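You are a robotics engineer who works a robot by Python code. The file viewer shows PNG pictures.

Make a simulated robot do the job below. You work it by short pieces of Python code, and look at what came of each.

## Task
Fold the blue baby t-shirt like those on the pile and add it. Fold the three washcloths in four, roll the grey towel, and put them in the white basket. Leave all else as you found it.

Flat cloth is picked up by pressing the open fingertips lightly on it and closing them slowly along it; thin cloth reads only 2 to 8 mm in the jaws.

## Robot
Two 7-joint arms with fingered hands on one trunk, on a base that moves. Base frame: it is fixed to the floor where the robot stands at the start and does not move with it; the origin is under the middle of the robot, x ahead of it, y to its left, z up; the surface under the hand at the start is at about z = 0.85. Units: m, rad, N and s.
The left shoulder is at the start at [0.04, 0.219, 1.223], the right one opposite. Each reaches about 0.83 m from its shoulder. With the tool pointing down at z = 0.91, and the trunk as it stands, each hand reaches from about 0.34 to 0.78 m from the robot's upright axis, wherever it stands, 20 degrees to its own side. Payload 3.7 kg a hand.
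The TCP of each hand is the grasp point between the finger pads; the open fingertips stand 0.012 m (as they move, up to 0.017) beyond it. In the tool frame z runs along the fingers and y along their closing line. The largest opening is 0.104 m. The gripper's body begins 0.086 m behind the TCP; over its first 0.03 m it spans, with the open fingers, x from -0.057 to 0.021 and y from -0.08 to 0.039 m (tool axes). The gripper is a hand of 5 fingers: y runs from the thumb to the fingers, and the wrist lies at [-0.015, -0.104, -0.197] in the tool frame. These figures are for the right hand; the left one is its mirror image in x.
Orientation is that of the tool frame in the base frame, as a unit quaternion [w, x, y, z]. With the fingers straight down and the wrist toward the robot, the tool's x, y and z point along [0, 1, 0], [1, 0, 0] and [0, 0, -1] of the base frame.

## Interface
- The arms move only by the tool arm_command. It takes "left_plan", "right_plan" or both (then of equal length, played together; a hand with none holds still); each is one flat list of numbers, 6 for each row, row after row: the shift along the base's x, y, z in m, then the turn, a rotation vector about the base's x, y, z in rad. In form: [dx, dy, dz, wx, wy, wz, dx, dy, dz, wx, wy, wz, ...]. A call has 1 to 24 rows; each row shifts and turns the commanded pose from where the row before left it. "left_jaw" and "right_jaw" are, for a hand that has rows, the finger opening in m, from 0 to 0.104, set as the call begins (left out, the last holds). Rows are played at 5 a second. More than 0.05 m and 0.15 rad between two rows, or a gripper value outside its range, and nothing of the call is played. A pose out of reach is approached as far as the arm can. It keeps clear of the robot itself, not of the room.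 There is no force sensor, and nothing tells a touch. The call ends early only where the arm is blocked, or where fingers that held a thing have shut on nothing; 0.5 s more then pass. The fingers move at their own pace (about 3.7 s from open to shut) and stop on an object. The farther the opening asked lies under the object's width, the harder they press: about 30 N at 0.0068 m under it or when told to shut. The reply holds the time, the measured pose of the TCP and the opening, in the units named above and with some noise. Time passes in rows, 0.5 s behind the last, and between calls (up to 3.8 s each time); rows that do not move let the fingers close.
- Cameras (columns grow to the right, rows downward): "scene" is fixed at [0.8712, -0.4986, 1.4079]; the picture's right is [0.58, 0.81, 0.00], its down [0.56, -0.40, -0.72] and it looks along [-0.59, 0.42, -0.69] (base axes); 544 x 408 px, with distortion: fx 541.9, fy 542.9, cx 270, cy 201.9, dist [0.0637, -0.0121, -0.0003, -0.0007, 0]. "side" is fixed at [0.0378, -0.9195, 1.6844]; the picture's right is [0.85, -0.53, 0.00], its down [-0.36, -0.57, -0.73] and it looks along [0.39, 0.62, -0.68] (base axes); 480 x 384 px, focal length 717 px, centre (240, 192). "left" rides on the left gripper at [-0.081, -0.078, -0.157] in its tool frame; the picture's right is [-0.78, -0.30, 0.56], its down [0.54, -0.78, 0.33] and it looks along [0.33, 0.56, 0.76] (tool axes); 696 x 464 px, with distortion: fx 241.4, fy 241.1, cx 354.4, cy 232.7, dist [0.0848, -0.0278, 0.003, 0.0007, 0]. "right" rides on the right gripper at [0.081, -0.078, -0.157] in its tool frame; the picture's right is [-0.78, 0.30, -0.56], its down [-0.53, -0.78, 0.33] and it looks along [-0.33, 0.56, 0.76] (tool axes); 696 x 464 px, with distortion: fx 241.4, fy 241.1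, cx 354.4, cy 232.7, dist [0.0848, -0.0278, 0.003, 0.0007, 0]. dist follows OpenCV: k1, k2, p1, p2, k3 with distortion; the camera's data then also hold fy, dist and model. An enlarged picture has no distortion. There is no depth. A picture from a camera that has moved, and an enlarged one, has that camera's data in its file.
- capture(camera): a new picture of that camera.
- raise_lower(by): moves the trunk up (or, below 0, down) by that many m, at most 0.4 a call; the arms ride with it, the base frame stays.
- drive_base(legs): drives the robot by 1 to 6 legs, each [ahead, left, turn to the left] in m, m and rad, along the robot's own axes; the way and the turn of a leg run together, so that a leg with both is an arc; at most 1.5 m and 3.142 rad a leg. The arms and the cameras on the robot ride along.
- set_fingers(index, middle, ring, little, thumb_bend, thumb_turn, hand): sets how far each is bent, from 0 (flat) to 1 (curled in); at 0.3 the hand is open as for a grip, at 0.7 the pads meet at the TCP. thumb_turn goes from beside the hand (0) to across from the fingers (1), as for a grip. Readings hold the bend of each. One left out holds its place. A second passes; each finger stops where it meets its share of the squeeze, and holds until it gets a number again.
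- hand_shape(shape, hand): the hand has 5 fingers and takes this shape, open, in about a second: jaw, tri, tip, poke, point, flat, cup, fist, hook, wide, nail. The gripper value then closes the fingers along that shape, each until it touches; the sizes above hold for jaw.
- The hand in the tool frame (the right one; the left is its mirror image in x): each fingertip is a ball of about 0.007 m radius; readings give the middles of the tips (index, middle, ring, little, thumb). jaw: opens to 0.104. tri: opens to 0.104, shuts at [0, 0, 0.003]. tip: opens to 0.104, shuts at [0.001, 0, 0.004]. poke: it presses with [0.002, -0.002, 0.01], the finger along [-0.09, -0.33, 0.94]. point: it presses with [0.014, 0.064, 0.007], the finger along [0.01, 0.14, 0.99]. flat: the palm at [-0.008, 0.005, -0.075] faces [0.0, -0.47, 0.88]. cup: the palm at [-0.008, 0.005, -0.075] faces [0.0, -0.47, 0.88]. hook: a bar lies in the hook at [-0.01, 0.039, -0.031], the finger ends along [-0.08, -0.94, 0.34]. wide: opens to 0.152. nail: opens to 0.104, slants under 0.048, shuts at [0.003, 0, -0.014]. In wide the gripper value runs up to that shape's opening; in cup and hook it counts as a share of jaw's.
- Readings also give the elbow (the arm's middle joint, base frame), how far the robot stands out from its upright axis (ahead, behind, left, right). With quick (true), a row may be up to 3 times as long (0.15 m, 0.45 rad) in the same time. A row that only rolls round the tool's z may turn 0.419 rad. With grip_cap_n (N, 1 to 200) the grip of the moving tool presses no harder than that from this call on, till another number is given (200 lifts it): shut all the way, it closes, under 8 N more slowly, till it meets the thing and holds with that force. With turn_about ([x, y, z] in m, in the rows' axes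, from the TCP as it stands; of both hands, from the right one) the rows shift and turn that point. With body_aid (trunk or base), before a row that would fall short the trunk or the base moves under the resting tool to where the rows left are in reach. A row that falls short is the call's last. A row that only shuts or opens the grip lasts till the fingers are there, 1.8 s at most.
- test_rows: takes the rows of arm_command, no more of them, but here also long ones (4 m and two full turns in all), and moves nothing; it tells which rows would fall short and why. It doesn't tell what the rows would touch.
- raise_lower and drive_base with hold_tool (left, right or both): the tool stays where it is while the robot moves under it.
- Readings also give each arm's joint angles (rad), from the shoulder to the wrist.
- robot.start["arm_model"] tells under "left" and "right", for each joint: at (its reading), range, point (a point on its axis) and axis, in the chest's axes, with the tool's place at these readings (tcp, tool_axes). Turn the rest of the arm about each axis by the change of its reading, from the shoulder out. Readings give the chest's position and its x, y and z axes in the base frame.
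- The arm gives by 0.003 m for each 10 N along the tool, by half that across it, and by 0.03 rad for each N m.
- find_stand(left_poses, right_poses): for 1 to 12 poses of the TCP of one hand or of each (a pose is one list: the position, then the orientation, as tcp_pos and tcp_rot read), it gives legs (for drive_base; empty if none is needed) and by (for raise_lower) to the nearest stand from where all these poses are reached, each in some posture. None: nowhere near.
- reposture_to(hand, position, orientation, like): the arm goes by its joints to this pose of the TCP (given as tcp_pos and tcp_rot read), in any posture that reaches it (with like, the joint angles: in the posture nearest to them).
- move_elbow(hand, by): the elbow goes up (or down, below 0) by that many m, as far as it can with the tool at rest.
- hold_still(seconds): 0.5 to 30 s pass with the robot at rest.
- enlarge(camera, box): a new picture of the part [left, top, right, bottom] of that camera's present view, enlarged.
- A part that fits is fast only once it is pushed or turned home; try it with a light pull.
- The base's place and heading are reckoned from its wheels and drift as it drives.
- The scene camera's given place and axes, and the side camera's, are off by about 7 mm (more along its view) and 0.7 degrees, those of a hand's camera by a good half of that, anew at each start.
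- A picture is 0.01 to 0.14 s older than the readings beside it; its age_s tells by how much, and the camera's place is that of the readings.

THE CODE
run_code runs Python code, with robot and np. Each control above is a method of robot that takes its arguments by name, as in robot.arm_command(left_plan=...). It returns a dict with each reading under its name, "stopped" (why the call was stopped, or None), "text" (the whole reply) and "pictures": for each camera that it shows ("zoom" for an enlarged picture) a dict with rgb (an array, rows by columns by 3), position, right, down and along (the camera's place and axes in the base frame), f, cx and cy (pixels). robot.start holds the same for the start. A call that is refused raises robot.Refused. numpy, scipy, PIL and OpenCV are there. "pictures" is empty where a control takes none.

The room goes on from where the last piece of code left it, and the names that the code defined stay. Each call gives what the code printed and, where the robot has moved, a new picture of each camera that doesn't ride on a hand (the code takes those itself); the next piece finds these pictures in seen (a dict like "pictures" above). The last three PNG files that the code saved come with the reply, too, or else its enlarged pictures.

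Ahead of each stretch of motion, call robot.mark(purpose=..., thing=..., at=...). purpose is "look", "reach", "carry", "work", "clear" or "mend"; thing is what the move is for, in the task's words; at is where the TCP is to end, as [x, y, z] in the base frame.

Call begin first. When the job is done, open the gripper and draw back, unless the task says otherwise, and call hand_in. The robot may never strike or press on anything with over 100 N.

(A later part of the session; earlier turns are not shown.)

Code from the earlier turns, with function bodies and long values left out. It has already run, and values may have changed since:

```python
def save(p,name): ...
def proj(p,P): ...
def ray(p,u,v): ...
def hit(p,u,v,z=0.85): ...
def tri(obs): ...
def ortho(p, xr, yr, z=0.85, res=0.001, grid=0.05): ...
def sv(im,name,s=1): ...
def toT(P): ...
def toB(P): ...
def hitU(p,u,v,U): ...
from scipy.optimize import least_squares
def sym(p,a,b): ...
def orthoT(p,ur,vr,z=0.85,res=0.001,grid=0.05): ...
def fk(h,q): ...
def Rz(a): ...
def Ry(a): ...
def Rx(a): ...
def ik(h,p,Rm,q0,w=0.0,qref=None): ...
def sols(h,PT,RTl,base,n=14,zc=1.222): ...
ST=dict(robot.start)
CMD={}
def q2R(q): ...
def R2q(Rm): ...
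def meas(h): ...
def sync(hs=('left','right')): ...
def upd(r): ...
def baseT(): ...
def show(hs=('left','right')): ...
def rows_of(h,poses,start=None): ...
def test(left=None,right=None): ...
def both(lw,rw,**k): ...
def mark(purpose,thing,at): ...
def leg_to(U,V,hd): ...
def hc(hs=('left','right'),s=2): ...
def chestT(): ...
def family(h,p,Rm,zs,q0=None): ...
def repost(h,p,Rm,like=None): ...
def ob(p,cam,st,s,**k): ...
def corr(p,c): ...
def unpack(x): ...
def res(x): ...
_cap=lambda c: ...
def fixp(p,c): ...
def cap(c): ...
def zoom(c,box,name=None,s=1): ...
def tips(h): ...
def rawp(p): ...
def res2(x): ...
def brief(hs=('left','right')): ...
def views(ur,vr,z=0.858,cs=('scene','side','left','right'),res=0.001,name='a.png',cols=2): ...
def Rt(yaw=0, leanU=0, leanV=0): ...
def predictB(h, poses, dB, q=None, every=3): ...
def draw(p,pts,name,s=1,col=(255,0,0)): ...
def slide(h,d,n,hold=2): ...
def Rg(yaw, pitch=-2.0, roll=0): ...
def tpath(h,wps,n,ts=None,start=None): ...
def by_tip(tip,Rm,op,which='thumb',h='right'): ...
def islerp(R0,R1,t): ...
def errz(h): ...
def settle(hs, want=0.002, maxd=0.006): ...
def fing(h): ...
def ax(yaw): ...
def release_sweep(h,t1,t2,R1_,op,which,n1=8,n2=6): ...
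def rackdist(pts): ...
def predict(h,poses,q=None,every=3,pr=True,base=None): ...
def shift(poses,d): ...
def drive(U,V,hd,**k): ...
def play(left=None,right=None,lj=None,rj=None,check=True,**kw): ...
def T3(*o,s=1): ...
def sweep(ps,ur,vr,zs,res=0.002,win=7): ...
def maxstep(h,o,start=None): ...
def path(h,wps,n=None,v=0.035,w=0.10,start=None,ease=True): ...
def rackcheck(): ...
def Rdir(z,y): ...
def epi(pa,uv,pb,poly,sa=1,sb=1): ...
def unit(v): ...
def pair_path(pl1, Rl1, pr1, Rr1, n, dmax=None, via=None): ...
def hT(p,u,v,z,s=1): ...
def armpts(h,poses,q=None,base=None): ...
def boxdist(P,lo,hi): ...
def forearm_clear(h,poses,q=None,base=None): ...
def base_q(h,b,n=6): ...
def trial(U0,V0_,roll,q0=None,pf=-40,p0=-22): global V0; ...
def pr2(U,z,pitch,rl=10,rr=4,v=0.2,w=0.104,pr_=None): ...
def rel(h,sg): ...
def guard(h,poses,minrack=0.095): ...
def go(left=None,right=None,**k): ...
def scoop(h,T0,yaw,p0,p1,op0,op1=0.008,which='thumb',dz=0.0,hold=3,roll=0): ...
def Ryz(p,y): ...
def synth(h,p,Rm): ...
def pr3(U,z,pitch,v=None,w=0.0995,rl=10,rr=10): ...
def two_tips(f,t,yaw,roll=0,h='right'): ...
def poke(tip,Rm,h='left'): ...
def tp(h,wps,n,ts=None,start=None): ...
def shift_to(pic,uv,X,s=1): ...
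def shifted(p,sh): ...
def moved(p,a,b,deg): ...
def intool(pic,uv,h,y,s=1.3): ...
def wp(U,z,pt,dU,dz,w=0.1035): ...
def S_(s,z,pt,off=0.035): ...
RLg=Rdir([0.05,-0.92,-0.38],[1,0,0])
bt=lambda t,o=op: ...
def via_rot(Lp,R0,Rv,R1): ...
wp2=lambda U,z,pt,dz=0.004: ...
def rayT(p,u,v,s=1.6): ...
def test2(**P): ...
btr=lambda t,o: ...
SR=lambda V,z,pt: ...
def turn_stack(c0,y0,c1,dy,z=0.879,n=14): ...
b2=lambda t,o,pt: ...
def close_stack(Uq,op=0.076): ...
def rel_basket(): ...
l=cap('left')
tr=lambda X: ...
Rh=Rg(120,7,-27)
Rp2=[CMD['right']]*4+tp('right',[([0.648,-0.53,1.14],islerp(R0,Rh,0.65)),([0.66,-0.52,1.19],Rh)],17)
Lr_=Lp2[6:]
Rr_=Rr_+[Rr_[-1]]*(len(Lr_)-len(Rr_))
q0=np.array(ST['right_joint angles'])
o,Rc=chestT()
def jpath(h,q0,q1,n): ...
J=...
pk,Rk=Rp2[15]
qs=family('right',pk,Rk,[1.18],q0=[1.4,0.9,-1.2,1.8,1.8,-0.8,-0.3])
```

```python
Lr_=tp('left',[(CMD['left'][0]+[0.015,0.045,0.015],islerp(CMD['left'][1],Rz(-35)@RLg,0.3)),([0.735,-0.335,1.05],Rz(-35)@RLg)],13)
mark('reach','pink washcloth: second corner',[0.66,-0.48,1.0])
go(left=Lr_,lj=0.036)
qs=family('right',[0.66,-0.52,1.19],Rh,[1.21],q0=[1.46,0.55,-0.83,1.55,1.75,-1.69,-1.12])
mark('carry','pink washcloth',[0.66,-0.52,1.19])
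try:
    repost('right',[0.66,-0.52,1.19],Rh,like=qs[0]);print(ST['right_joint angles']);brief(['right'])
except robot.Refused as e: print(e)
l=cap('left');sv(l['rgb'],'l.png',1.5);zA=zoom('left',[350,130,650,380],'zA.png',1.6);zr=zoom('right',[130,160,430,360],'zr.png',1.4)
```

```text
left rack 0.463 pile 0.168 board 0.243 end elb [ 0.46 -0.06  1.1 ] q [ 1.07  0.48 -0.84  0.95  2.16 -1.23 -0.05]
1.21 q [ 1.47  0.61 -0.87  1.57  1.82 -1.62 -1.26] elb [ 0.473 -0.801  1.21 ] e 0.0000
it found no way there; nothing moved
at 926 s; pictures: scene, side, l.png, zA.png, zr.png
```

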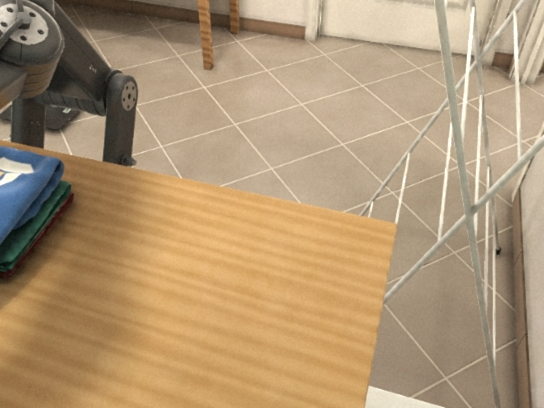

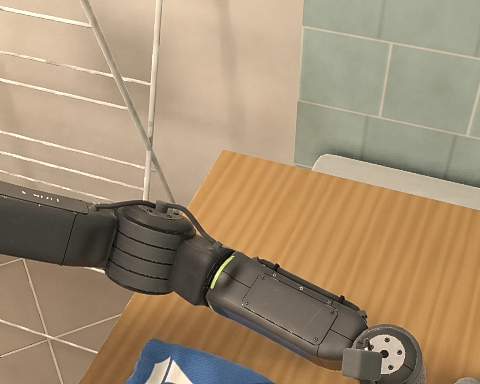

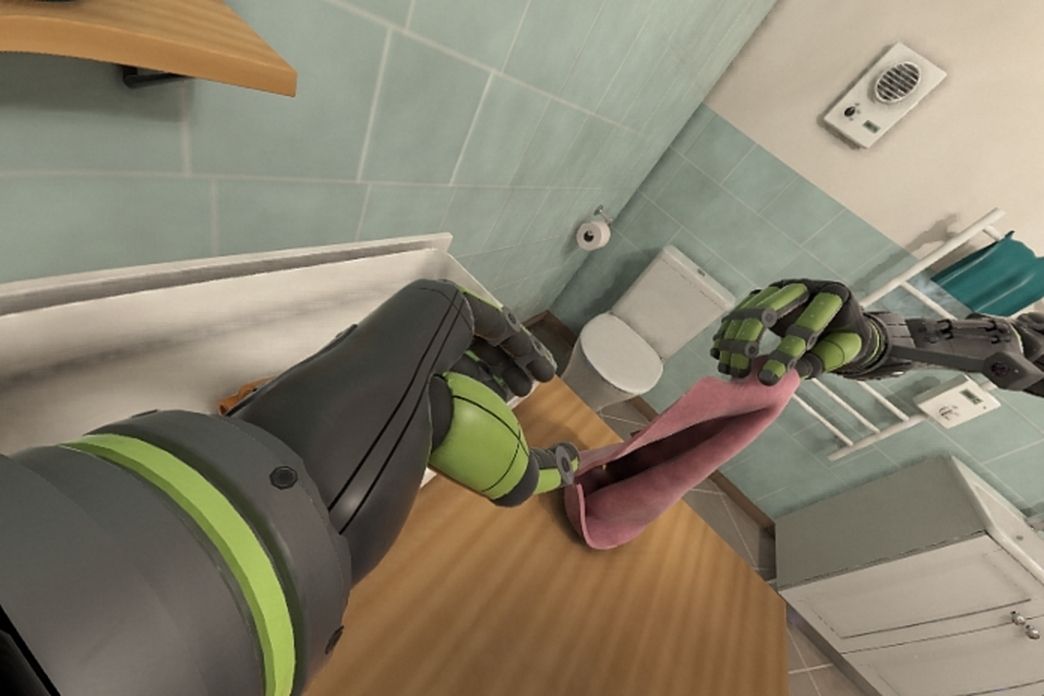

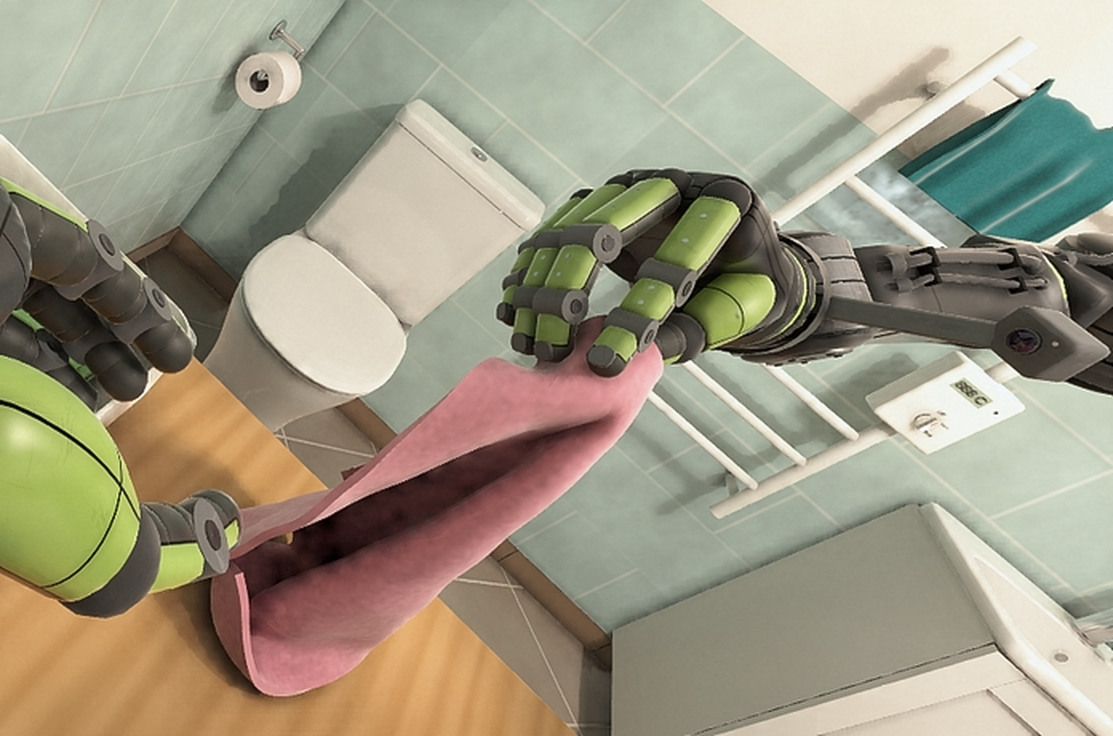

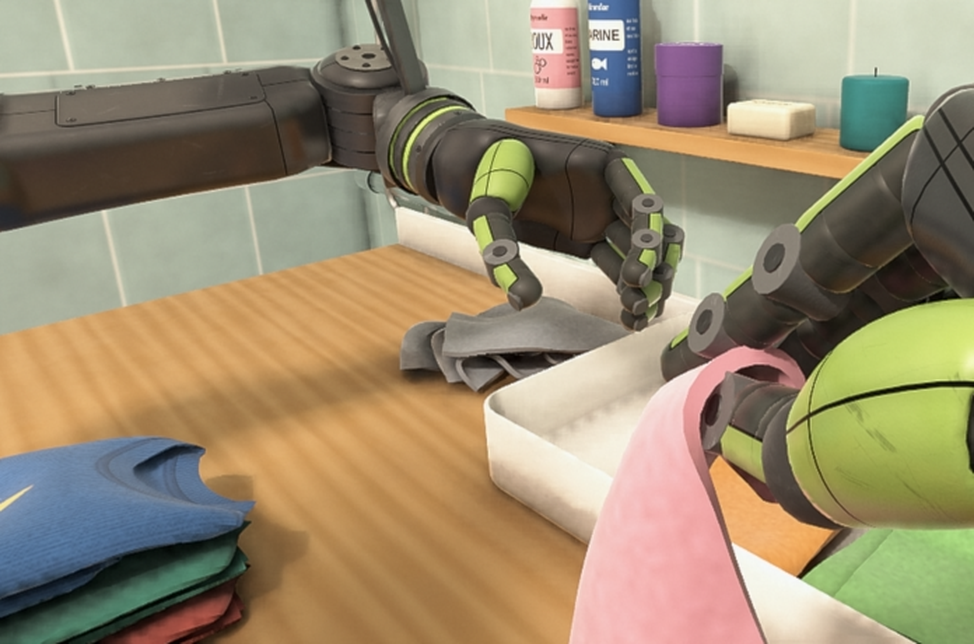

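```python
q0=np.array(ST['right_joint angles']);q1=qs[0];o,Rc=chestT();p0=meas('right')[0];p1=np.array([0.66,-0.52,1.19])
def jpath2(n):
    out=[];Q=[];q=q0.copy()
    for t in np.linspace(0,1,n+1)[1:]:
        s=0.7*t+0.3*(0.5-0.5*np.cos(np.pi*t))
        s6=1-(1-s)**1.9; s57=np.clip((s-0.16)/0.84,0,1)**1.15
        w=np.array([q0[4]+(q1[4]-q0[4])*s57,q0[5]+(q1[5]-q0[5])*s6,q0[6]+(q1[6]-q0[6])*s57])
        ref=q0[:4]+(q1[:4]-q0[:4])*s;pt=p0+(p1-p0)*s+np.array([0.02,0,0])*np.sin(np.pi*s)
        f=lambda x:np.r_[Rc@fk('right',np.r_[x,w])[0]+o-pt,0.01*(x-ref)]
        x=least_squares(f,ref).x;q=np.r_[x,w];a,b,_=fk('right',q);out.append((pt,Rc@b));Q.append(q)
    out[-1]=(p1,Rh);return out,Q
J,Q=jpath2(24)
for (p_,R_),q_ in list(zip(J,Q))[::3]: print(np.round(p_,3),np.round(R_[:,2],2),np.round(R_[:,1],2),q_.round(2))
print(maxstep('right',J));predict('right',J,every=3);print(test2(right=J))
```

```text
[ 0.642 -0.512  1.09 ] [ 0.14  0.8  -0.59] [0.78 0.28 0.57] [ 1.51  1.16 -1.8   2.03  0.98  0.13  1.06]
[ 0.651 -0.512  1.101] [ 0.19  0.66 -0.73] [0.81 0.32 0.49] [ 1.54  1.15 -1.67  2.09  0.98 -0.22  1.06]
[ 0.659 -0.514  1.114] [ 0.25  0.42 -0.87] [0.78 0.45 0.44] [ 1.56  1.07 -1.51  2.12  1.05 -0.58  0.85]
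[ 0.667 -0.515  1.128] [ 0.28  0.14 -0.95] [0.7  0.65 0.3 ] [ 1.58  0.93 -1.36  2.06  1.18 -0.92  0.5 ]
[ 0.67  -0.516  1.143] [ 0.28 -0.08 -0.96] [0.55 0.83 0.09] [ 1.57  0.78 -1.22  1.92  1.32 -1.21  0.1 ]
[ 0.67  -0.517  1.158] [ 0.28 -0.18 -0.94] [ 0.29  0.95 -0.09] [ 1.55  0.67 -1.1   1.77  1.47 -1.42 -0.31]
[ 0.667 -0.518  1.172] [ 0.33 -0.13 -0.93] [-0.04  0.99 -0.15] [ 1.53  0.61 -0.99  1.64  1.62 -1.55 -0.7 ]
[ 0.663 -0.519  1.183] [ 0.4   0.01 -0.91] [-0.35  0.93 -0.14] [ 1.5   0.6  -0.91  1.59  1.75 -1.61 -1.06]
0.8300778813375088
0 [ 0.642 -0.512  1.09 ] elb [ 0.349 -0.914  1.212] q [ 1.52  1.16 -1.81  2.03  0.99  0.13  1.04] e 0.0000
3 [ 0.651 -0.512  1.101] elb [ 0.354 -0.912  1.22 ] q [ 1.56  1.14 -1.69  2.09  0.96 -0.21  1.08] e 0.0000
6 [ 0.659 -0.514  1.114] elb [ 0.375 -0.899  1.25 ] q [ 1.74  1.06 -1.72  2.12  1.02 -0.5   0.94] e 0.0000
9 [ 0.667 -0.515  1.128] elb [ 0.399 -0.874  1.29 ] q [ 1.92  0.93 -1.77  2.06  1.22 -0.72  0.61] e 0.0000
12 [ 0.67  -0.516  1.143] elb [ 0.419 -0.846  1.319] q [ 2.    0.8  -1.77  1.92  1.5  -0.89  0.16] e 0.0000
15 [ 0.67  -0.517  1.158] elb [ 0.434 -0.827  1.326] q [ 2.    0.73 -1.7   1.77  1.77 -1.05 -0.33] e 0.0000
18 [ 0.667 -0.518  1.172] elb [ 0.442 -0.82   1.318] q [ 1.95  0.7  -1.6   1.64  1.96 -1.18 -0.79] e 0.0000
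21 [ 0.663 -0.519  1.183] elb [ 0.444 -0.825  1.303] q [ 1.89  0.72 -1.51  1.59  2.09 -1.27 -1.18] e 0.0000
23 [ 0.66 -0.52  1.19] elb [ 0.442 -0.831  1.293] q [ 1.84  0.74 -1.45  1.57  2.15 -1.3  -1.39] e 0.0000
right rack 0.928 worst err 0.0000 lowest elbow over board 1.21 end elb [ 0.442 -0.831  1.293] q [ 1.84  0.74 -1.45  1.57  2.15 -1.3  -1.39]
every row is in reach
at 926 s; pictures: scene, side
```

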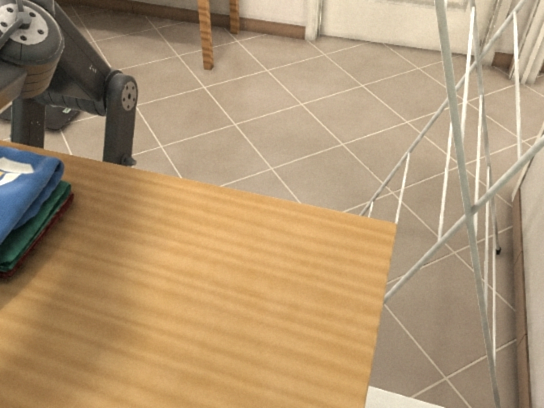

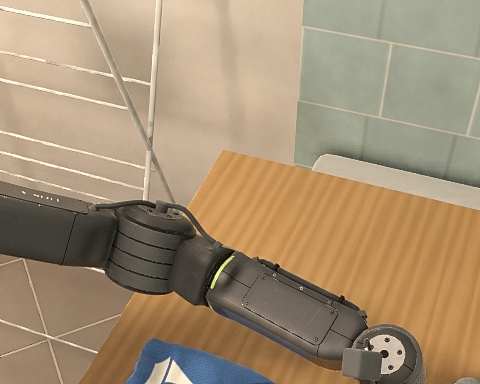

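```python
go(right=J);robot.hold_still(seconds=0.6);print(ST['right_joint angles']);brief(['right'])
l=cap('left');zA=zoom('left',[350,130,650,380],'zA.png',1.6);zr=zoom('right',[130,160,430,360],'zr.png',1.4)
```

```text
right rack 0.928 pile 0.548 board 0.296 end elb [ 0.44 -0.83  1.29] q [ 1.84  0.74 -1.45  1.57  2.15 -1.3  -1.39]
[1.827, 0.735, -1.414, 1.574, 2.136, -1.323, -1.367]
right cmd [0.66, -0.52, 1.19] err [ 0.3 -0.3  0.4] rot [-0.1  0.5 -0.4] open 0.0 tipz [1.1827, 1.1927, 1.2012, 1.2208, 1.1899] [0.69, 0.7, 0.72, 0.72, 0.7, 1.0]
at 934 s; pictures: scene, side, zA.png, zr.png
```

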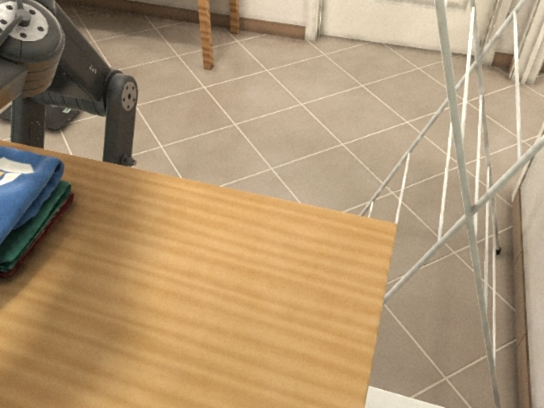

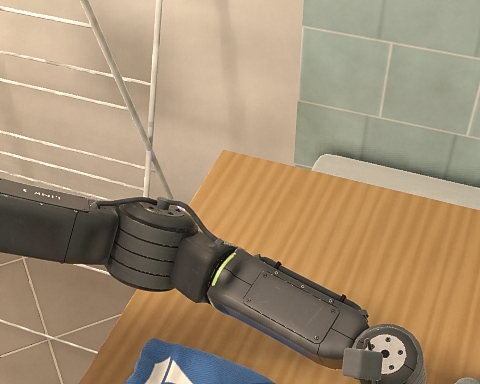

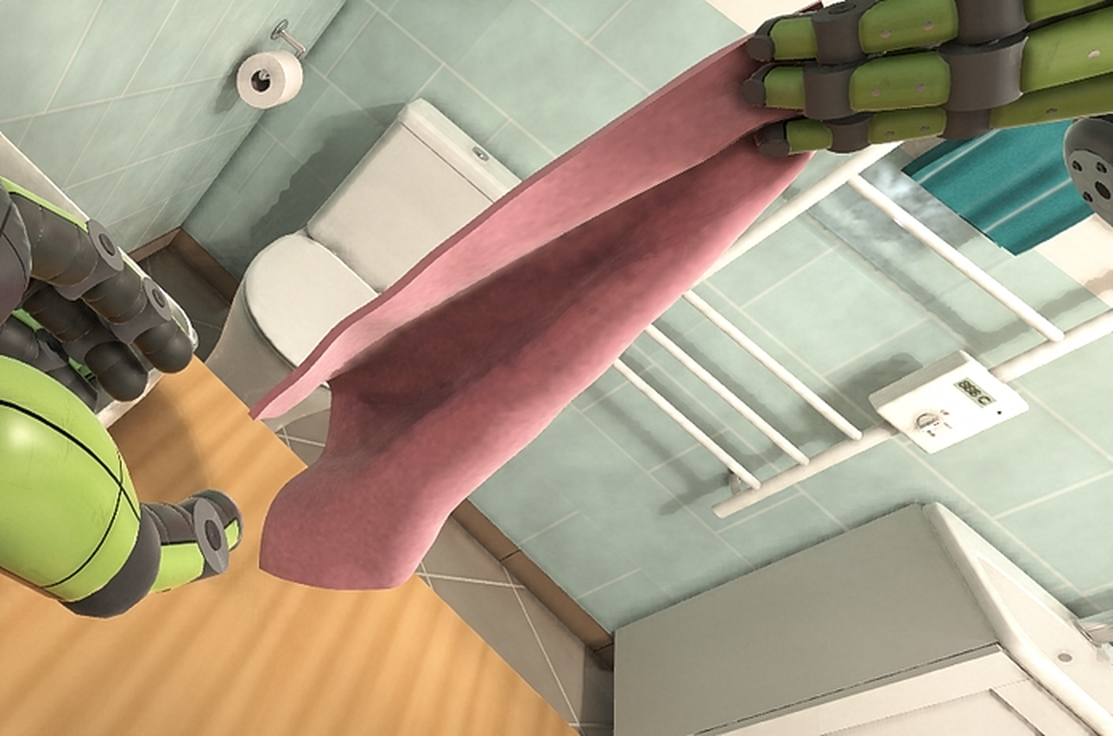

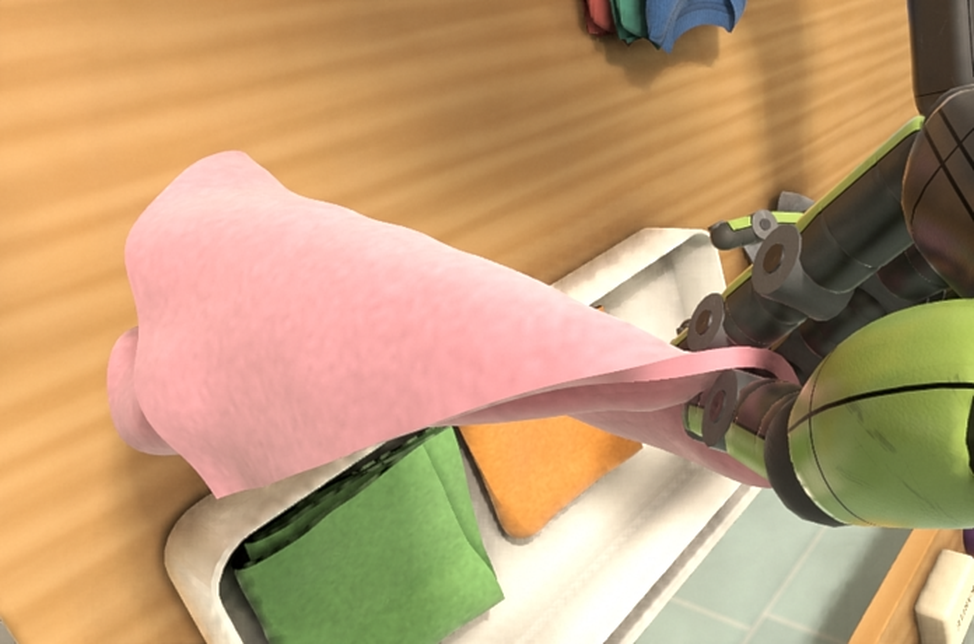

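```python
for Rm_ in (Rg(110,35,-40),Rg(100,40,-45),Rg(120,30,-50),Rg(90,35,-35),Rg(100,25,-60)):
    P_=tp('right',[([0.65,-0.52,1.19],Rm_)],8);print(test2(right=P_)[:150]);predict('right',P_,every=0);print(np.round(Rm_,2).T.tolist())
print(toT(zr['position']))
for z in (0.95,0.97,0.99): print(hT(zr,218,497,z,1.4),hT(zA,252,415,z,1.6))
```

```text
every row is in reach
right rack 0.898 worst err 0.0000 lowest elbow over board 1.29 end elb [ 0.436 -0.823  1.33 ] q [ 2.    0.71 -1.55  1.94  1.64 -1.27 -1.05]
[[-0.59, -0.61, -0.53], [-0.28, 0.77, -0.57], [0.75, -0.19, -0.63]]
every row is in reach
right rack 0.869 worst err 0.0000 lowest elbow over board 1.29 end elb [ 0.441 -0.807  1.344] q [ 2.05  0.65 -1.61  2.    1.49 -1.32 -0.84]
[[-0.62, -0.57, -0.54], [-0.13, 0.75, -0.64], [0.78, -0.32, -0.54]]
every row is in reach
right rack 0.928 worst err 0.0000 lowest elbow over board 1.29 end elb [ 0.412 -0.864  1.289] q [ 1.86  0.89 -1.44  2.01  1.71 -1.09 -1.4 ]
[[-0.37, -0.65, -0.66], [-0.43, 0.75, -0.5], [0.82, 0.1, -0.56]]
every row is in reach
right rack 0.862 worst err 0.0000 lowest elbow over board 1.29 end elb [ 0.449 -0.782  1.36 ] q [ 2.09  0.56 -1.66  1.84  1.62 -1.39 -0.63]
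[[-0.82, -0.33, -0.47], [0.0, 0.82, -0.57], [0.57, -0.47, -0.67]]
every row is in reach
right rack 0.928 worst err 0.0000 lowest elbow over board 1.29 end elb [ 0.405 -0.87   1.288] q [ 1.87  0.91 -1.5   2.19  1.31 -1.   -0.88]
[[-0.43, -0.45, -0.78], [-0.16, 0.89, -0.42], [0.89, -0.06, -0.45]]
[ 0.565 -0.652  1.304]
[ 0.726 -0.569  0.95 ] [ 0.717 -0.498  0.95 ]
[ 0.717 -0.574  0.97 ] [ 0.718 -0.471  0.97 ]
[ 0.708 -0.578  0.99 ] [ 0.719 -0.444  0.99 ]
at 936 s; pictures: scene, side
```

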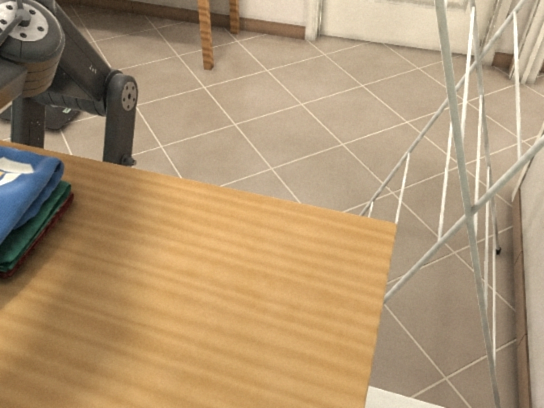

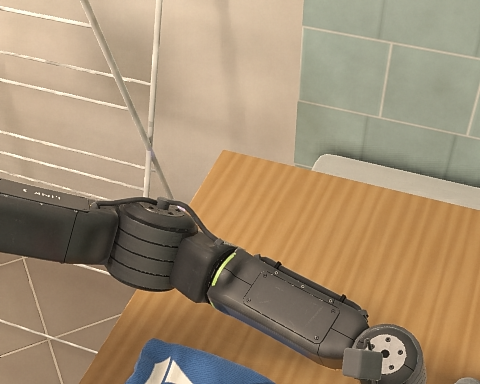

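```python
pA=np.array([0.655,-0.52,1.195])
P_=tp('right',[(pA,Rg(108,20,-66))],8)
mark('work','pink washcloth: turn its flap out',pA)
go(right=P_+[P_[-1]]*2)
z1=zoom('left',[350,130,650,380]);z2=zoom('right',[100,160,430,400])
P_=tp('right',[(pA,Rg(112,32,-40)),([0.66,-0.52,1.19],Rg(118,18,-24))],11)
go(right=P_);robot.hold_still(seconds=0.6);print(ST['right_joint angles'])
sv(np.vstack([z1['rgb'],z2['rgb']]),'c.png',1.1)
zA=zoom('left',[350,130,650,380],'zA.png',1.6);zr=zoom('right',[100,160,430,400],'zr.png',1.4)
```

```text
right rack 0.928 pile 0.586 board 0.457 end elb [ 0.38 -0.89  1.26] q [ 1.75  1.04 -1.43  2.17  1.45 -0.78 -1.19]
right rack 0.911 pile 0.583 board 0.466 end elb [ 0.45 -0.81  1.31] q [ 1.88  0.66 -1.44  1.6   1.98 -1.4  -1.25]
[1.89, 0.661, -1.442, 1.6, 1.988, -1.407, -1.244]
at 944 s; pictures: scene, side, c.png, zA.png, zr.png
```

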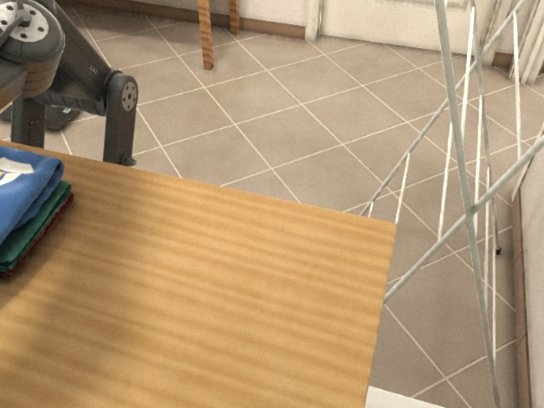

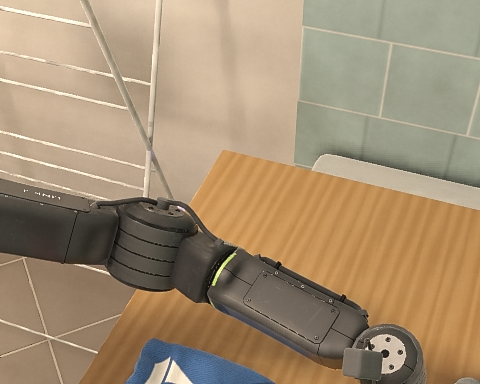

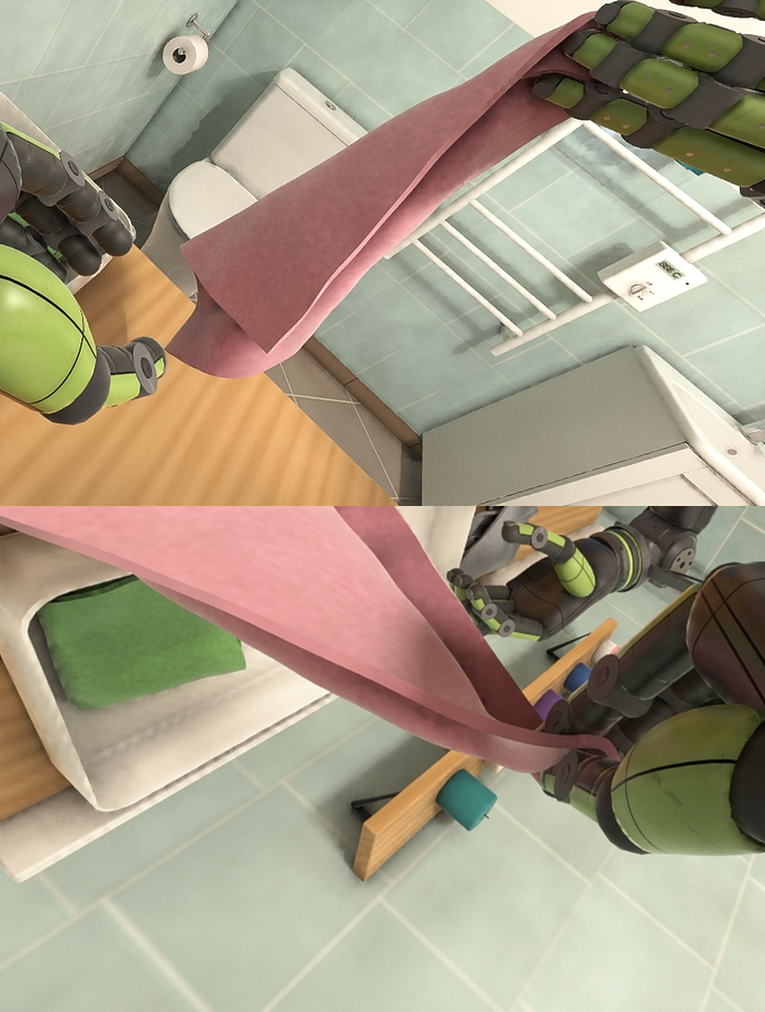

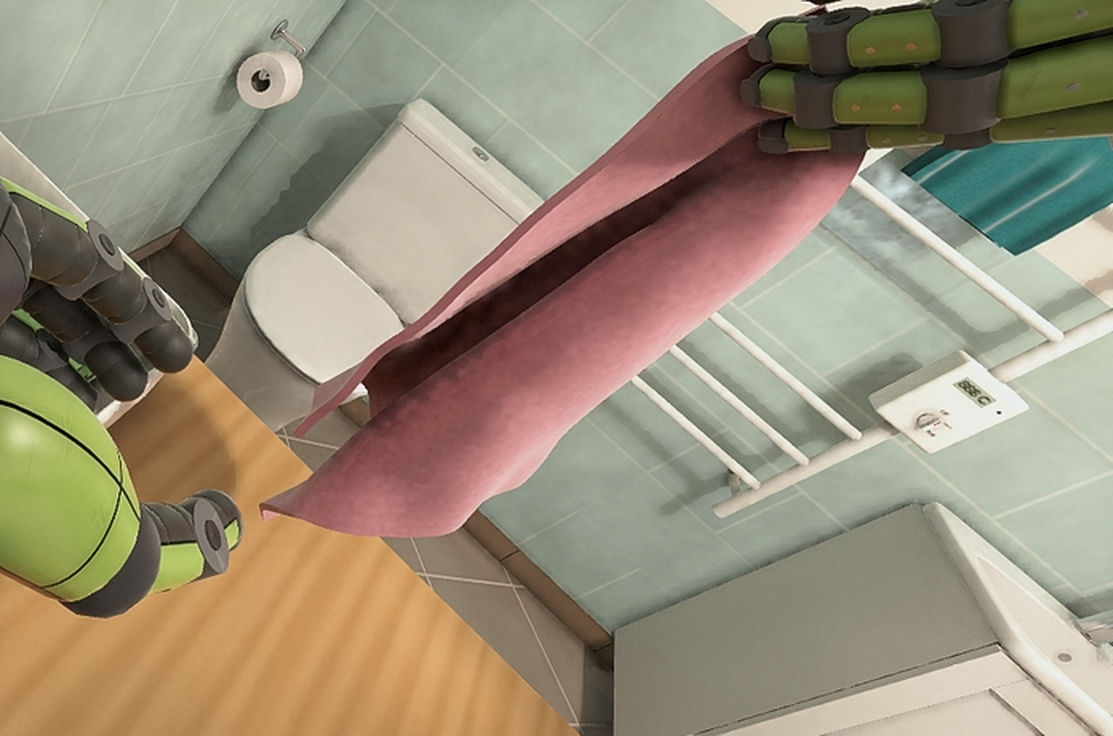

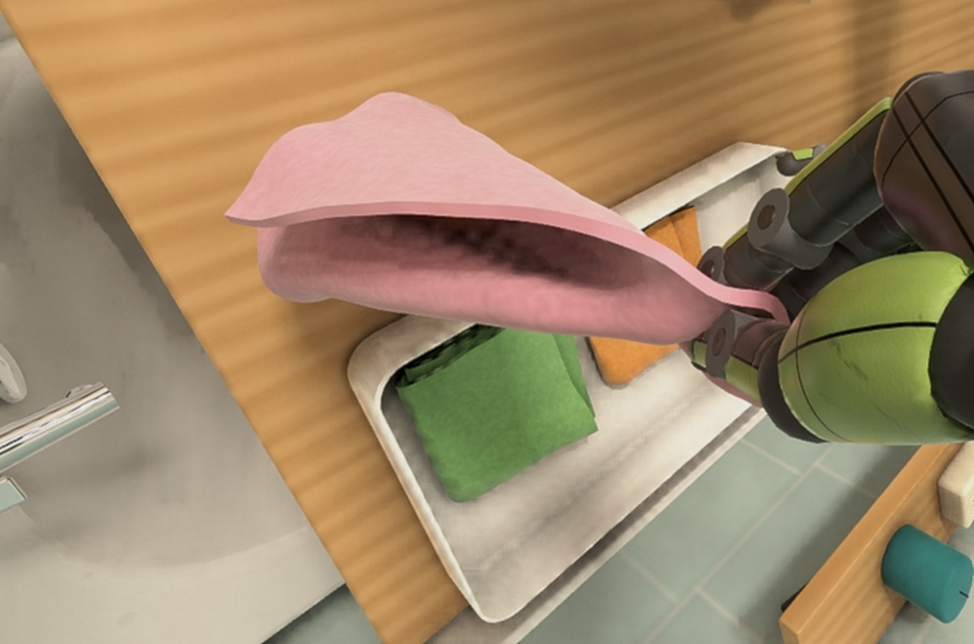

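```python
print(toT(zr['position']))
for z in (0.95,0.97,0.99): print('B',hT(zr,228,215,z,1.4),'bottom edge',hT(zr,290,130,z-0.015,1.4),hT(zr,390,95,z-0.06,1.4))
print('D',T3((zr,395,93),(zA,440,535),s=1.5))
for uv in [(300,213),(400,207),(500,213),(600,228),(680,270)]:
    o_,d=rayT(zr,*uv,s=1.4);print(uv,[np.round(o_+d*(V-o_[1])/d[1],3).tolist() for V in (-0.55,-0.57,-0.59)])
for yw in (-40,-60,-75):
    P_=tp('right',[([0.665,-0.53,1.195],Rg(40,19,-27)),([0.67,-0.54,1.20],Rg(yw,20,-30))],24);print(len(P_),test2(right=P_)[:200]);predict('right',P_,every=0)
```

```text
[ 0.553 -0.625  1.321]
B [ 0.636 -0.605  0.95 ] bottom edge [ 0.609 -0.565  0.935] [ 0.613 -0.501  0.89 ]
B [ 0.631 -0.606  0.97 ] bottom edge [ 0.607 -0.568  0.955] [ 0.61  -0.507  0.91 ]
B [ 0.627 -0.607  0.99 ] bottom edge [ 0.604 -0.571  0.975] [ 0.607 -0.513  0.93 ]
[ 0.59  -0.526  0.959] [0.0079, 0.0079]
D [ 0.59  -0.526  0.959]
(300, 213) [[0.702, -0.55, 0.73], [0.662, -0.57, 0.888], [0.623, -0.59, 1.045]]
(400, 207) [[0.643, -0.55, 1.015], [0.619, -0.57, 1.096], [0.595, -0.59, 1.178]]
(500, 213) [[0.624, -0.55, 1.125], [0.605, -0.57, 1.177], [0.586, -0.59, 1.229]]
(600, 228) [[0.617, -0.55, 1.185], [0.6, -0.57, 1.221], [0.583, -0.59, 1.257]]
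(680, 270) [[0.621, -0.55, 1.214], [0.603, -0.57, 1.243], [0.585, -0.59, 1.271]]
24 every row is in reach
right rack 0.858 worst err 0.0000 lowest elbow over board 1.31 end elb [ 0.479 -0.647  1.383] q [ 2.13  0.11 -1.99  1.    1.81 -1.98  1.14]
28 every row is in reach
right rack 0.858 worst err 0.0000 lowest elbow over board 1.31 end elb [ 0.472 -0.613  1.394] q [ 2.18 -0.01 -2.33  0.82  2.16 -1.98  1.29]
80 right hand would fall short: row 18, 19, 20 (row 18: joint 6, 7 at its end (1 is at the shoulder); short by 0.003 m and 0.541 rad; no clear posture reaches the last pose from here; it does with the ba
right rack 0.797 worst err 0.2855 lowest elbow over board 1.29 end elb [ 0.492 -0.737  1.31 ] q [ 1.86  0.4  -1.39  1.95  2.12 -1.98 -2.97]
at 946 s; pictures: scene, side
```

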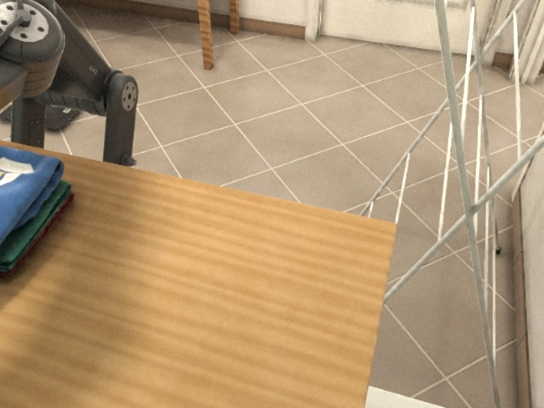

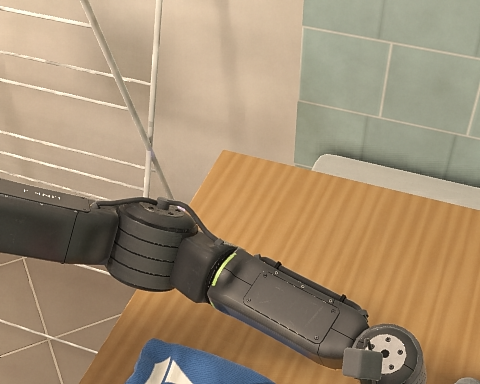

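```python
pR1=np.array([0.665,-0.55,1.19]);RR1=Rg(-50,16,-26)
def yawpath(p1,y0,y1,a0,a1,n):
    p0=CMD['right'][0];o=[]
    for t in np.linspace(0,1,n+1)[1:]:
        s=0.75*t+0.25*(0.5-0.5*np.cos(np.pi*t));o.append((p0+(p1-p0)*s,Rg(y0+(y1-y0)*s,a0[0]+(a1[0]-a0[0])*s,a0[1]+(a1[1]-a0[1])*s)))
    return o
P_=yawpath(pR1,118,-50,(18,-24),(16,-26),24);print(maxstep('right',P_))
predict('right',P_,every=4)
RL1=Rz(20)@Rdir([0.05,-0.92,-0.38],[1,0,0])
Lp=tp('left',[([0.69,-0.33,1.03],Rz(-8)@Rdir([0.05,-0.87,-0.5],[1,0,0])),([0.645,-0.355,1.025],RL1)],24)
q=predict('left',Lp,every=4);predict('left',tp('left',[([0.685,-0.48,0.995],RL1)],6,start=Lp[-1]),q=q,every=0)
print(test2(left=Lp,right=P_));guard('left',Lp)
```

```text
0.9586549652857441
0 [ 0.66  -0.521  1.19 ] elb [ 0.451 -0.812  1.31 ] q [ 1.9   0.67 -1.46  1.63  1.95 -1.37 -1.14] e 0.0000
4 [ 0.661 -0.525  1.19 ] elb [ 0.446 -0.81   1.328] q [ 1.98  0.67 -1.55  1.72  1.78 -1.31 -0.62] e 0.0000
8 [ 0.662 -0.531  1.19 ] elb [ 0.448 -0.79   1.353] q [ 2.07  0.59 -1.65  1.73  1.61 -1.38 -0.04] e 0.0000
12 [ 0.663 -0.536  1.19 ] elb [ 0.456 -0.754  1.374] q [ 2.13  0.46 -1.74  1.64  1.55 -1.55  0.49] e 0.0000
16 [ 0.664 -0.542  1.19 ] elb [ 0.466 -0.715  1.383] q [ 2.14  0.33 -1.82  1.46  1.6  -1.75  0.9 ] e 0.0000
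20 [ 0.664 -0.547  1.19 ] elb [ 0.476 -0.686  1.38 ] q [ 2.12  0.24 -1.88  1.25  1.69 -1.92  1.22] e 0.0000
23 [ 0.665 -0.55   1.19 ] elb [ 0.477 -0.668  1.383] q [ 2.13  0.18 -1.98  1.11  1.82 -1.98  1.4 ] e 0.0000
right rack 0.865 worst err 0.0000 lowest elbow over board 1.31 end elb [ 0.477 -0.668  1.383] q [ 2.13  0.18 -1.98  1.11  1.82 -1.98  1.4 ]
0 [ 0.733 -0.334  1.049] elb [ 0.455 -0.046  1.096] q [ 1.06  0.53 -0.89  1.02  2.18 -1.17 -0.03] e 0.0000
4 [ 0.72  -0.331  1.041] elb [ 0.426 -0.01   1.09 ] q [ 0.99  0.66 -0.91  1.3   2.08 -0.94  0.14] e 0.0000
8 [ 0.704 -0.33   1.034] elb [0.396 0.025 1.096] q [ 0.95  0.81 -0.99  1.58  1.89 -0.67  0.42] e 0.0000
12 [ 0.685 -0.33   1.029] elb [0.37  0.05  1.104] q [ 0.91  0.93 -1.07  1.84  1.4  -0.45  0.99] e 0.0001
16 [ 0.668 -0.337  1.027] elb [0.34  0.041 1.057] q [ 0.64  0.87 -0.83  2.04  0.74 -0.58  1.56] e 0.0000
20 [ 0.653 -0.348  1.025] elb [0.315 0.013 1.008] q [ 0.42  0.75 -0.67  2.17  0.37 -0.74  1.8 ] e 0.0000
23 [ 0.645 -0.355  1.025] elb [ 0.3   -0.01   0.982] q [ 0.33  0.65 -0.63  2.23  0.19 -0.83  1.88] e 0.0000
left rack 0.397 worst err 0.0001 lowest elbow over board 0.98 end elb [ 0.3   -0.01   0.982] q [ 0.33  0.65 -0.63  2.23  0.19 -0.83  1.88]
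left rack 0.469 worst err 0.0000 lowest elbow over board 0.95 end elb [ 0.347 -0.133  0.945] q [ 0.44  0.24 -0.8   1.91 -0.07 -0.86  1.86]
every row is in reach
left rack 0.397 pile 0.117 board 0.142 end elb [ 0.3  -0.01  0.98] q [ 0.33  0.65 -0.63  2.23  0.19 -0.83  1.88]
at 946 s; pictures: scene, side
```

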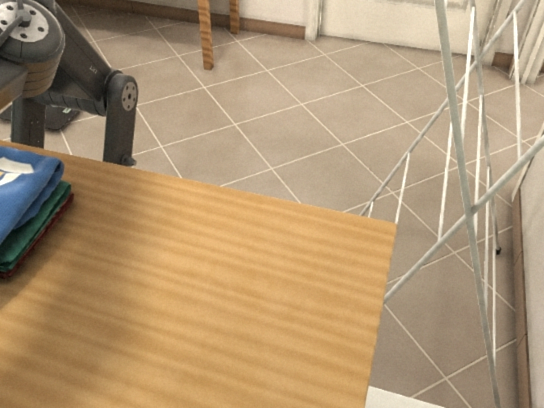

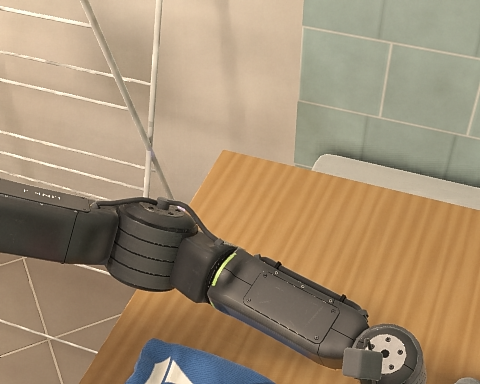

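```python
RL1=Rz(-3)@Rdir([0.05,-0.90,-0.43],[1,0,0])
Lp=tp('left',[([0.70,-0.345,1.03],RL1)],12);Lp=[CMD['left']]*8+Lp+[Lp[-1]]*4
go(left=Lp,right=P_);robot.hold_still(seconds=0.8);print(ST['left_joint angles'],toT(ST['left_elbow']));brief()
l=cap('left');zA=zoom('left',[350,130,650,380],'zA.png',1.6);zr=zoom('right',[100,160,430,400],'zr.png',1.4)
```

```text
left rack 0.416 pile 0.159 board 0.230 end elb [0.38 0.04 1.1 ] q [ 0.91  0.87 -1.08  1.79  1.34 -0.38  1.08]
right rack 0.865 pile 0.536 board 0.494 end elb [ 0.48 -0.67  1.38] q [ 2.13  0.18 -1.98  1.11  1.82 -1.98  1.4 ]
[0.981, 0.901, -1.187, 1.799, 1.34, -0.33, 1.127] [0.379 0.042 1.112]
left cmd [0.7, -0.345, 1.03] err [-0.7  0.4 -0.3] rot [0.1 0.1 0.1] open 0.0351 tipz [1.035, 1.0183, 1.0053, 0.9973, 1.0277] [0.56, 0.56, 0.56, 0.56, 0.56, 1.0]
right cmd [0.665, -0.55, 1.19] err [-0.3 -1.1  0.6] rot [-0.1 -0.2 -0.1] open 0.0 tipz [1.1817, 1.1903, 1.2025, 1.2195, 1.1899] [0.67, 0.7, 0.72, 0.72, 0.7, 1.0]
at 954 s; pictures: scene, side, zA.png, zr.png
```

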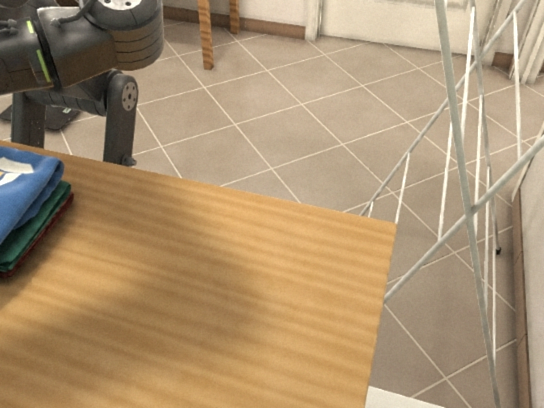

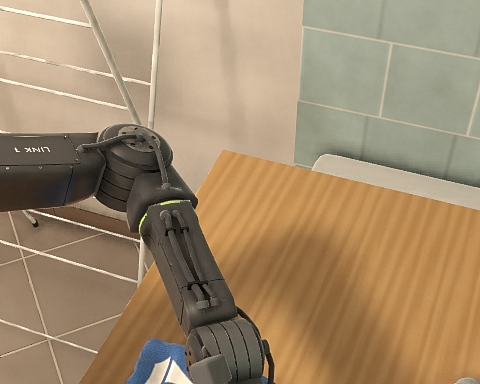

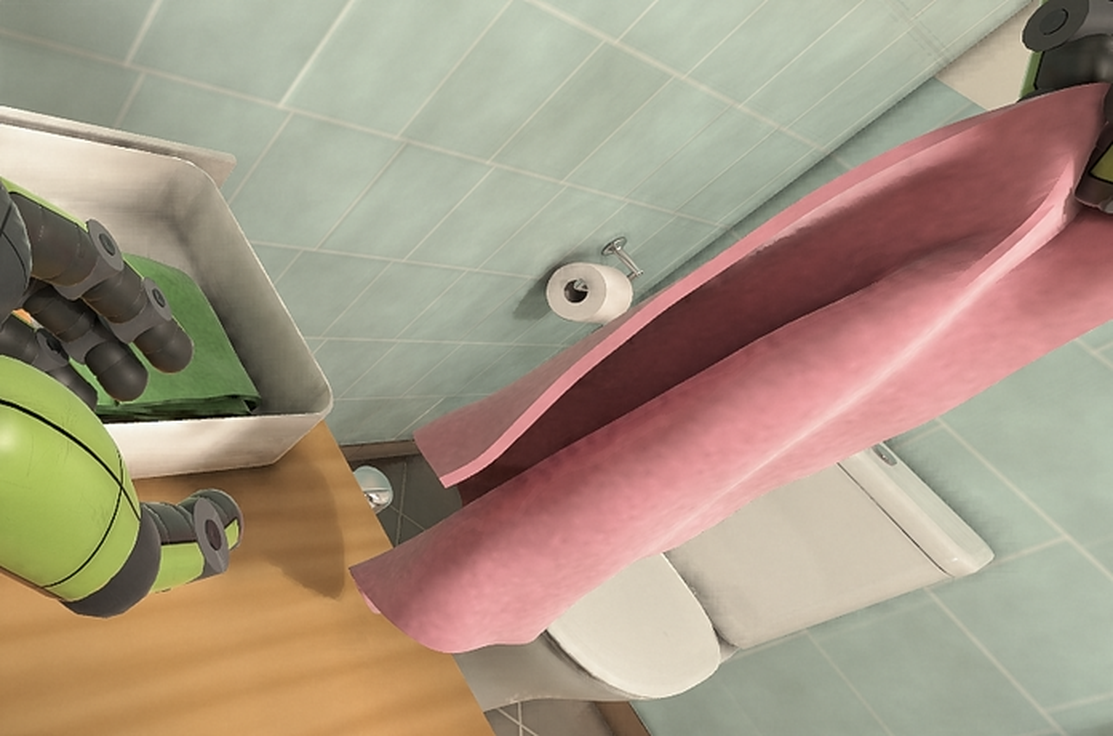

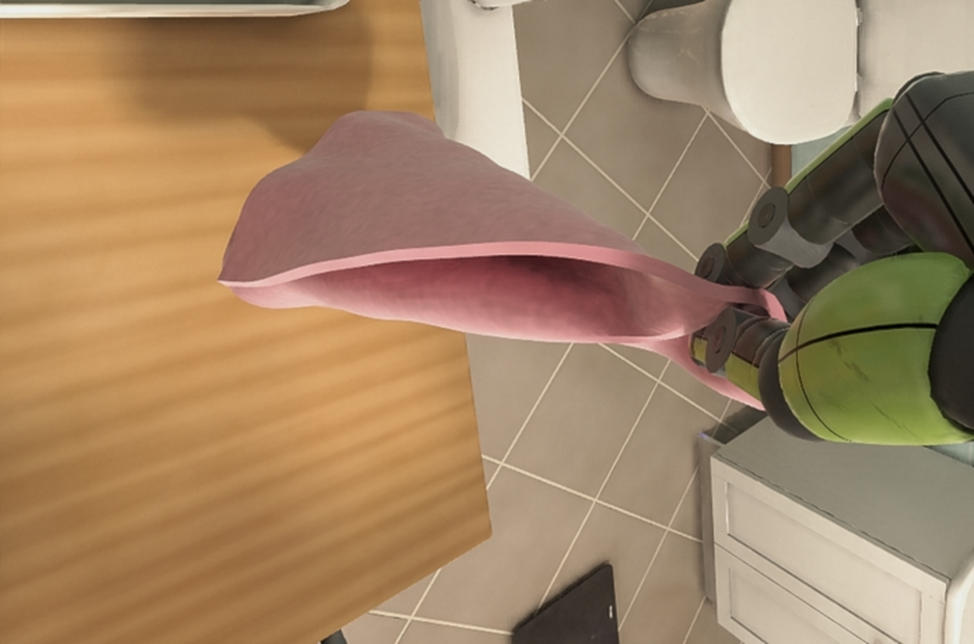

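```python
print(toT(zA['position']),toT(zr['position']))
zA2=zoom('left',[440,230,560,360],'zA2.png',1.4)
B=T3((zA,445/1.6,483/1.6),(zr,220/1.4,281/1.4))
eR=[(220,281),(265,281),(310,268),(400,255),(500,248),(600,255),(660,270)]
for uv in [(490,452),(540,402),(600,352),(700,272),(800,212),(900,152)]: epi(zA,uv,zr,eR,1.6,1.4)
print('bottom edge');bR=[(222,270),(232,232),(245,200),(265,178),(305,153)]
for uv in [(430,458),(415,435)]: epi(zA,uv,zr,bR,1.6,1.4)
print('mid fold'); 
for uv in [(460,510),(560,452),(700,368)]:
    o_,d=rayT(zA,*uv);print(uv,[np.round(o_+d*(V-o_[1])/d[1],3).tolist() for V in (-0.50,-0.52,-0.54)])
```

```text
[ 0.612 -0.226  1.171] [ 0.748 -0.423  1.314]
[ 0.671 -0.458  1.025] [0.0064, 0.0064]
[ 0.674 -0.457  1.045] 0.0031
[ 0.679 -0.455  1.069] 0.001
[ 0.682 -0.459  1.091] 0.0
[ 0.69  -0.478  1.121] 0.0001
[ 0.693 -0.499  1.145] 0.0
[ 0.694 -0.513  1.17 ] 0.0
bottom edge
[ 0.696 -0.483  1.005] 0.0
[ 0.701 -0.482  1.008] 0.0045
mid fold
(460, 510) [[0.677, -0.5, 0.994], [0.682, -0.52, 0.981], [0.687, -0.54, 0.968]]
(560, 452) [[0.675, -0.5, 1.043], [0.679, -0.52, 1.033], [0.684, -0.54, 1.024]]
(700, 368) [[0.673, -0.5, 1.097], [0.677, -0.52, 1.091], [0.682, -0.54, 1.086]]
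at 955 s; pictures: zA2.png
```

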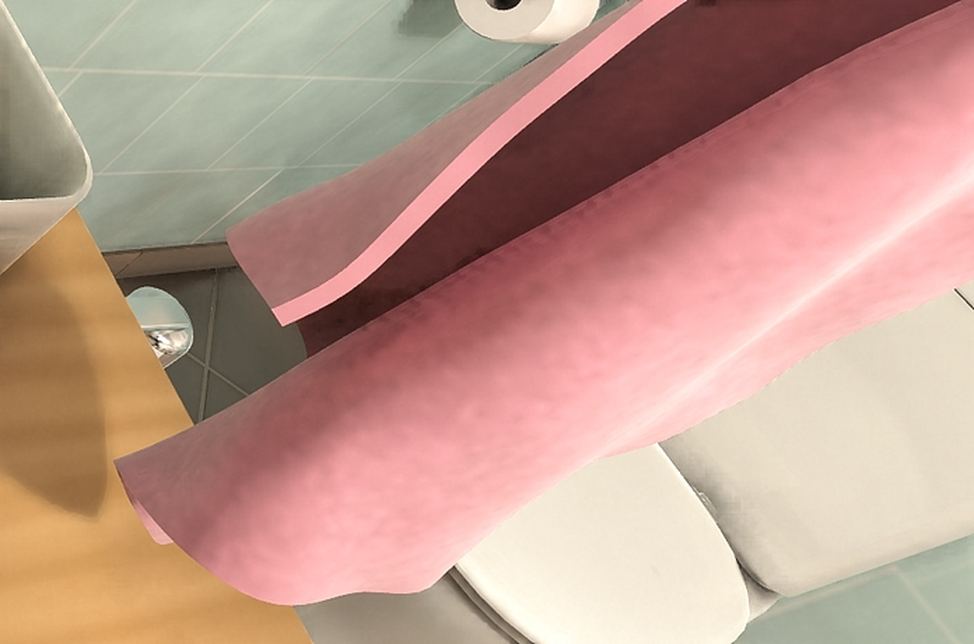

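```python
zA=zoom('left',[350,130,650,380]);zr=zoom('right',[100,160,430,400])
G=np.array([0.692,-0.474,1.041])
for yw,dn in ((10,0.30),(10,0.38),(15,0.38),(5,0.30)):
    RL1=Rz(yw)@Rdir([0.05,-np.sqrt(1-dn*dn),-dn],[1,0,0])
    Lp=tp('left',[([0.668,-0.42,1.042],RL1),(G,RL1)],10);print(yw,dn)
    try: guard('left',Lp)
    except Exception as e: print(e)
sv(zA['rgb'],'zA.png',1.6)
```

```text
10 0.3
left rack 0.418 pile 0.074 board 0.122 end elb [ 0.38 -0.1   0.98] q [ 0.57  0.36 -0.79  1.89  0.29 -0.71  1.75]
10 0.38
left rack 0.419 pile 0.079 board 0.139 end elb [ 0.39 -0.09  0.99] q [ 0.66  0.38 -0.86  1.91  0.3  -0.8   1.79]
15 0.38
left rack 0.421 pile 0.074 board 0.125 end elb [ 0.39 -0.1   0.98] q [ 0.61  0.33 -0.83  1.94  0.16 -0.89  1.85]
5 0.3
left rack 0.417 pile 0.082 board 0.140 end elb [ 0.39 -0.08  0.99] q [ 0.64  0.42 -0.84  1.85  0.46 -0.62  1.68]
at 955 s; pictures: zA.png
```

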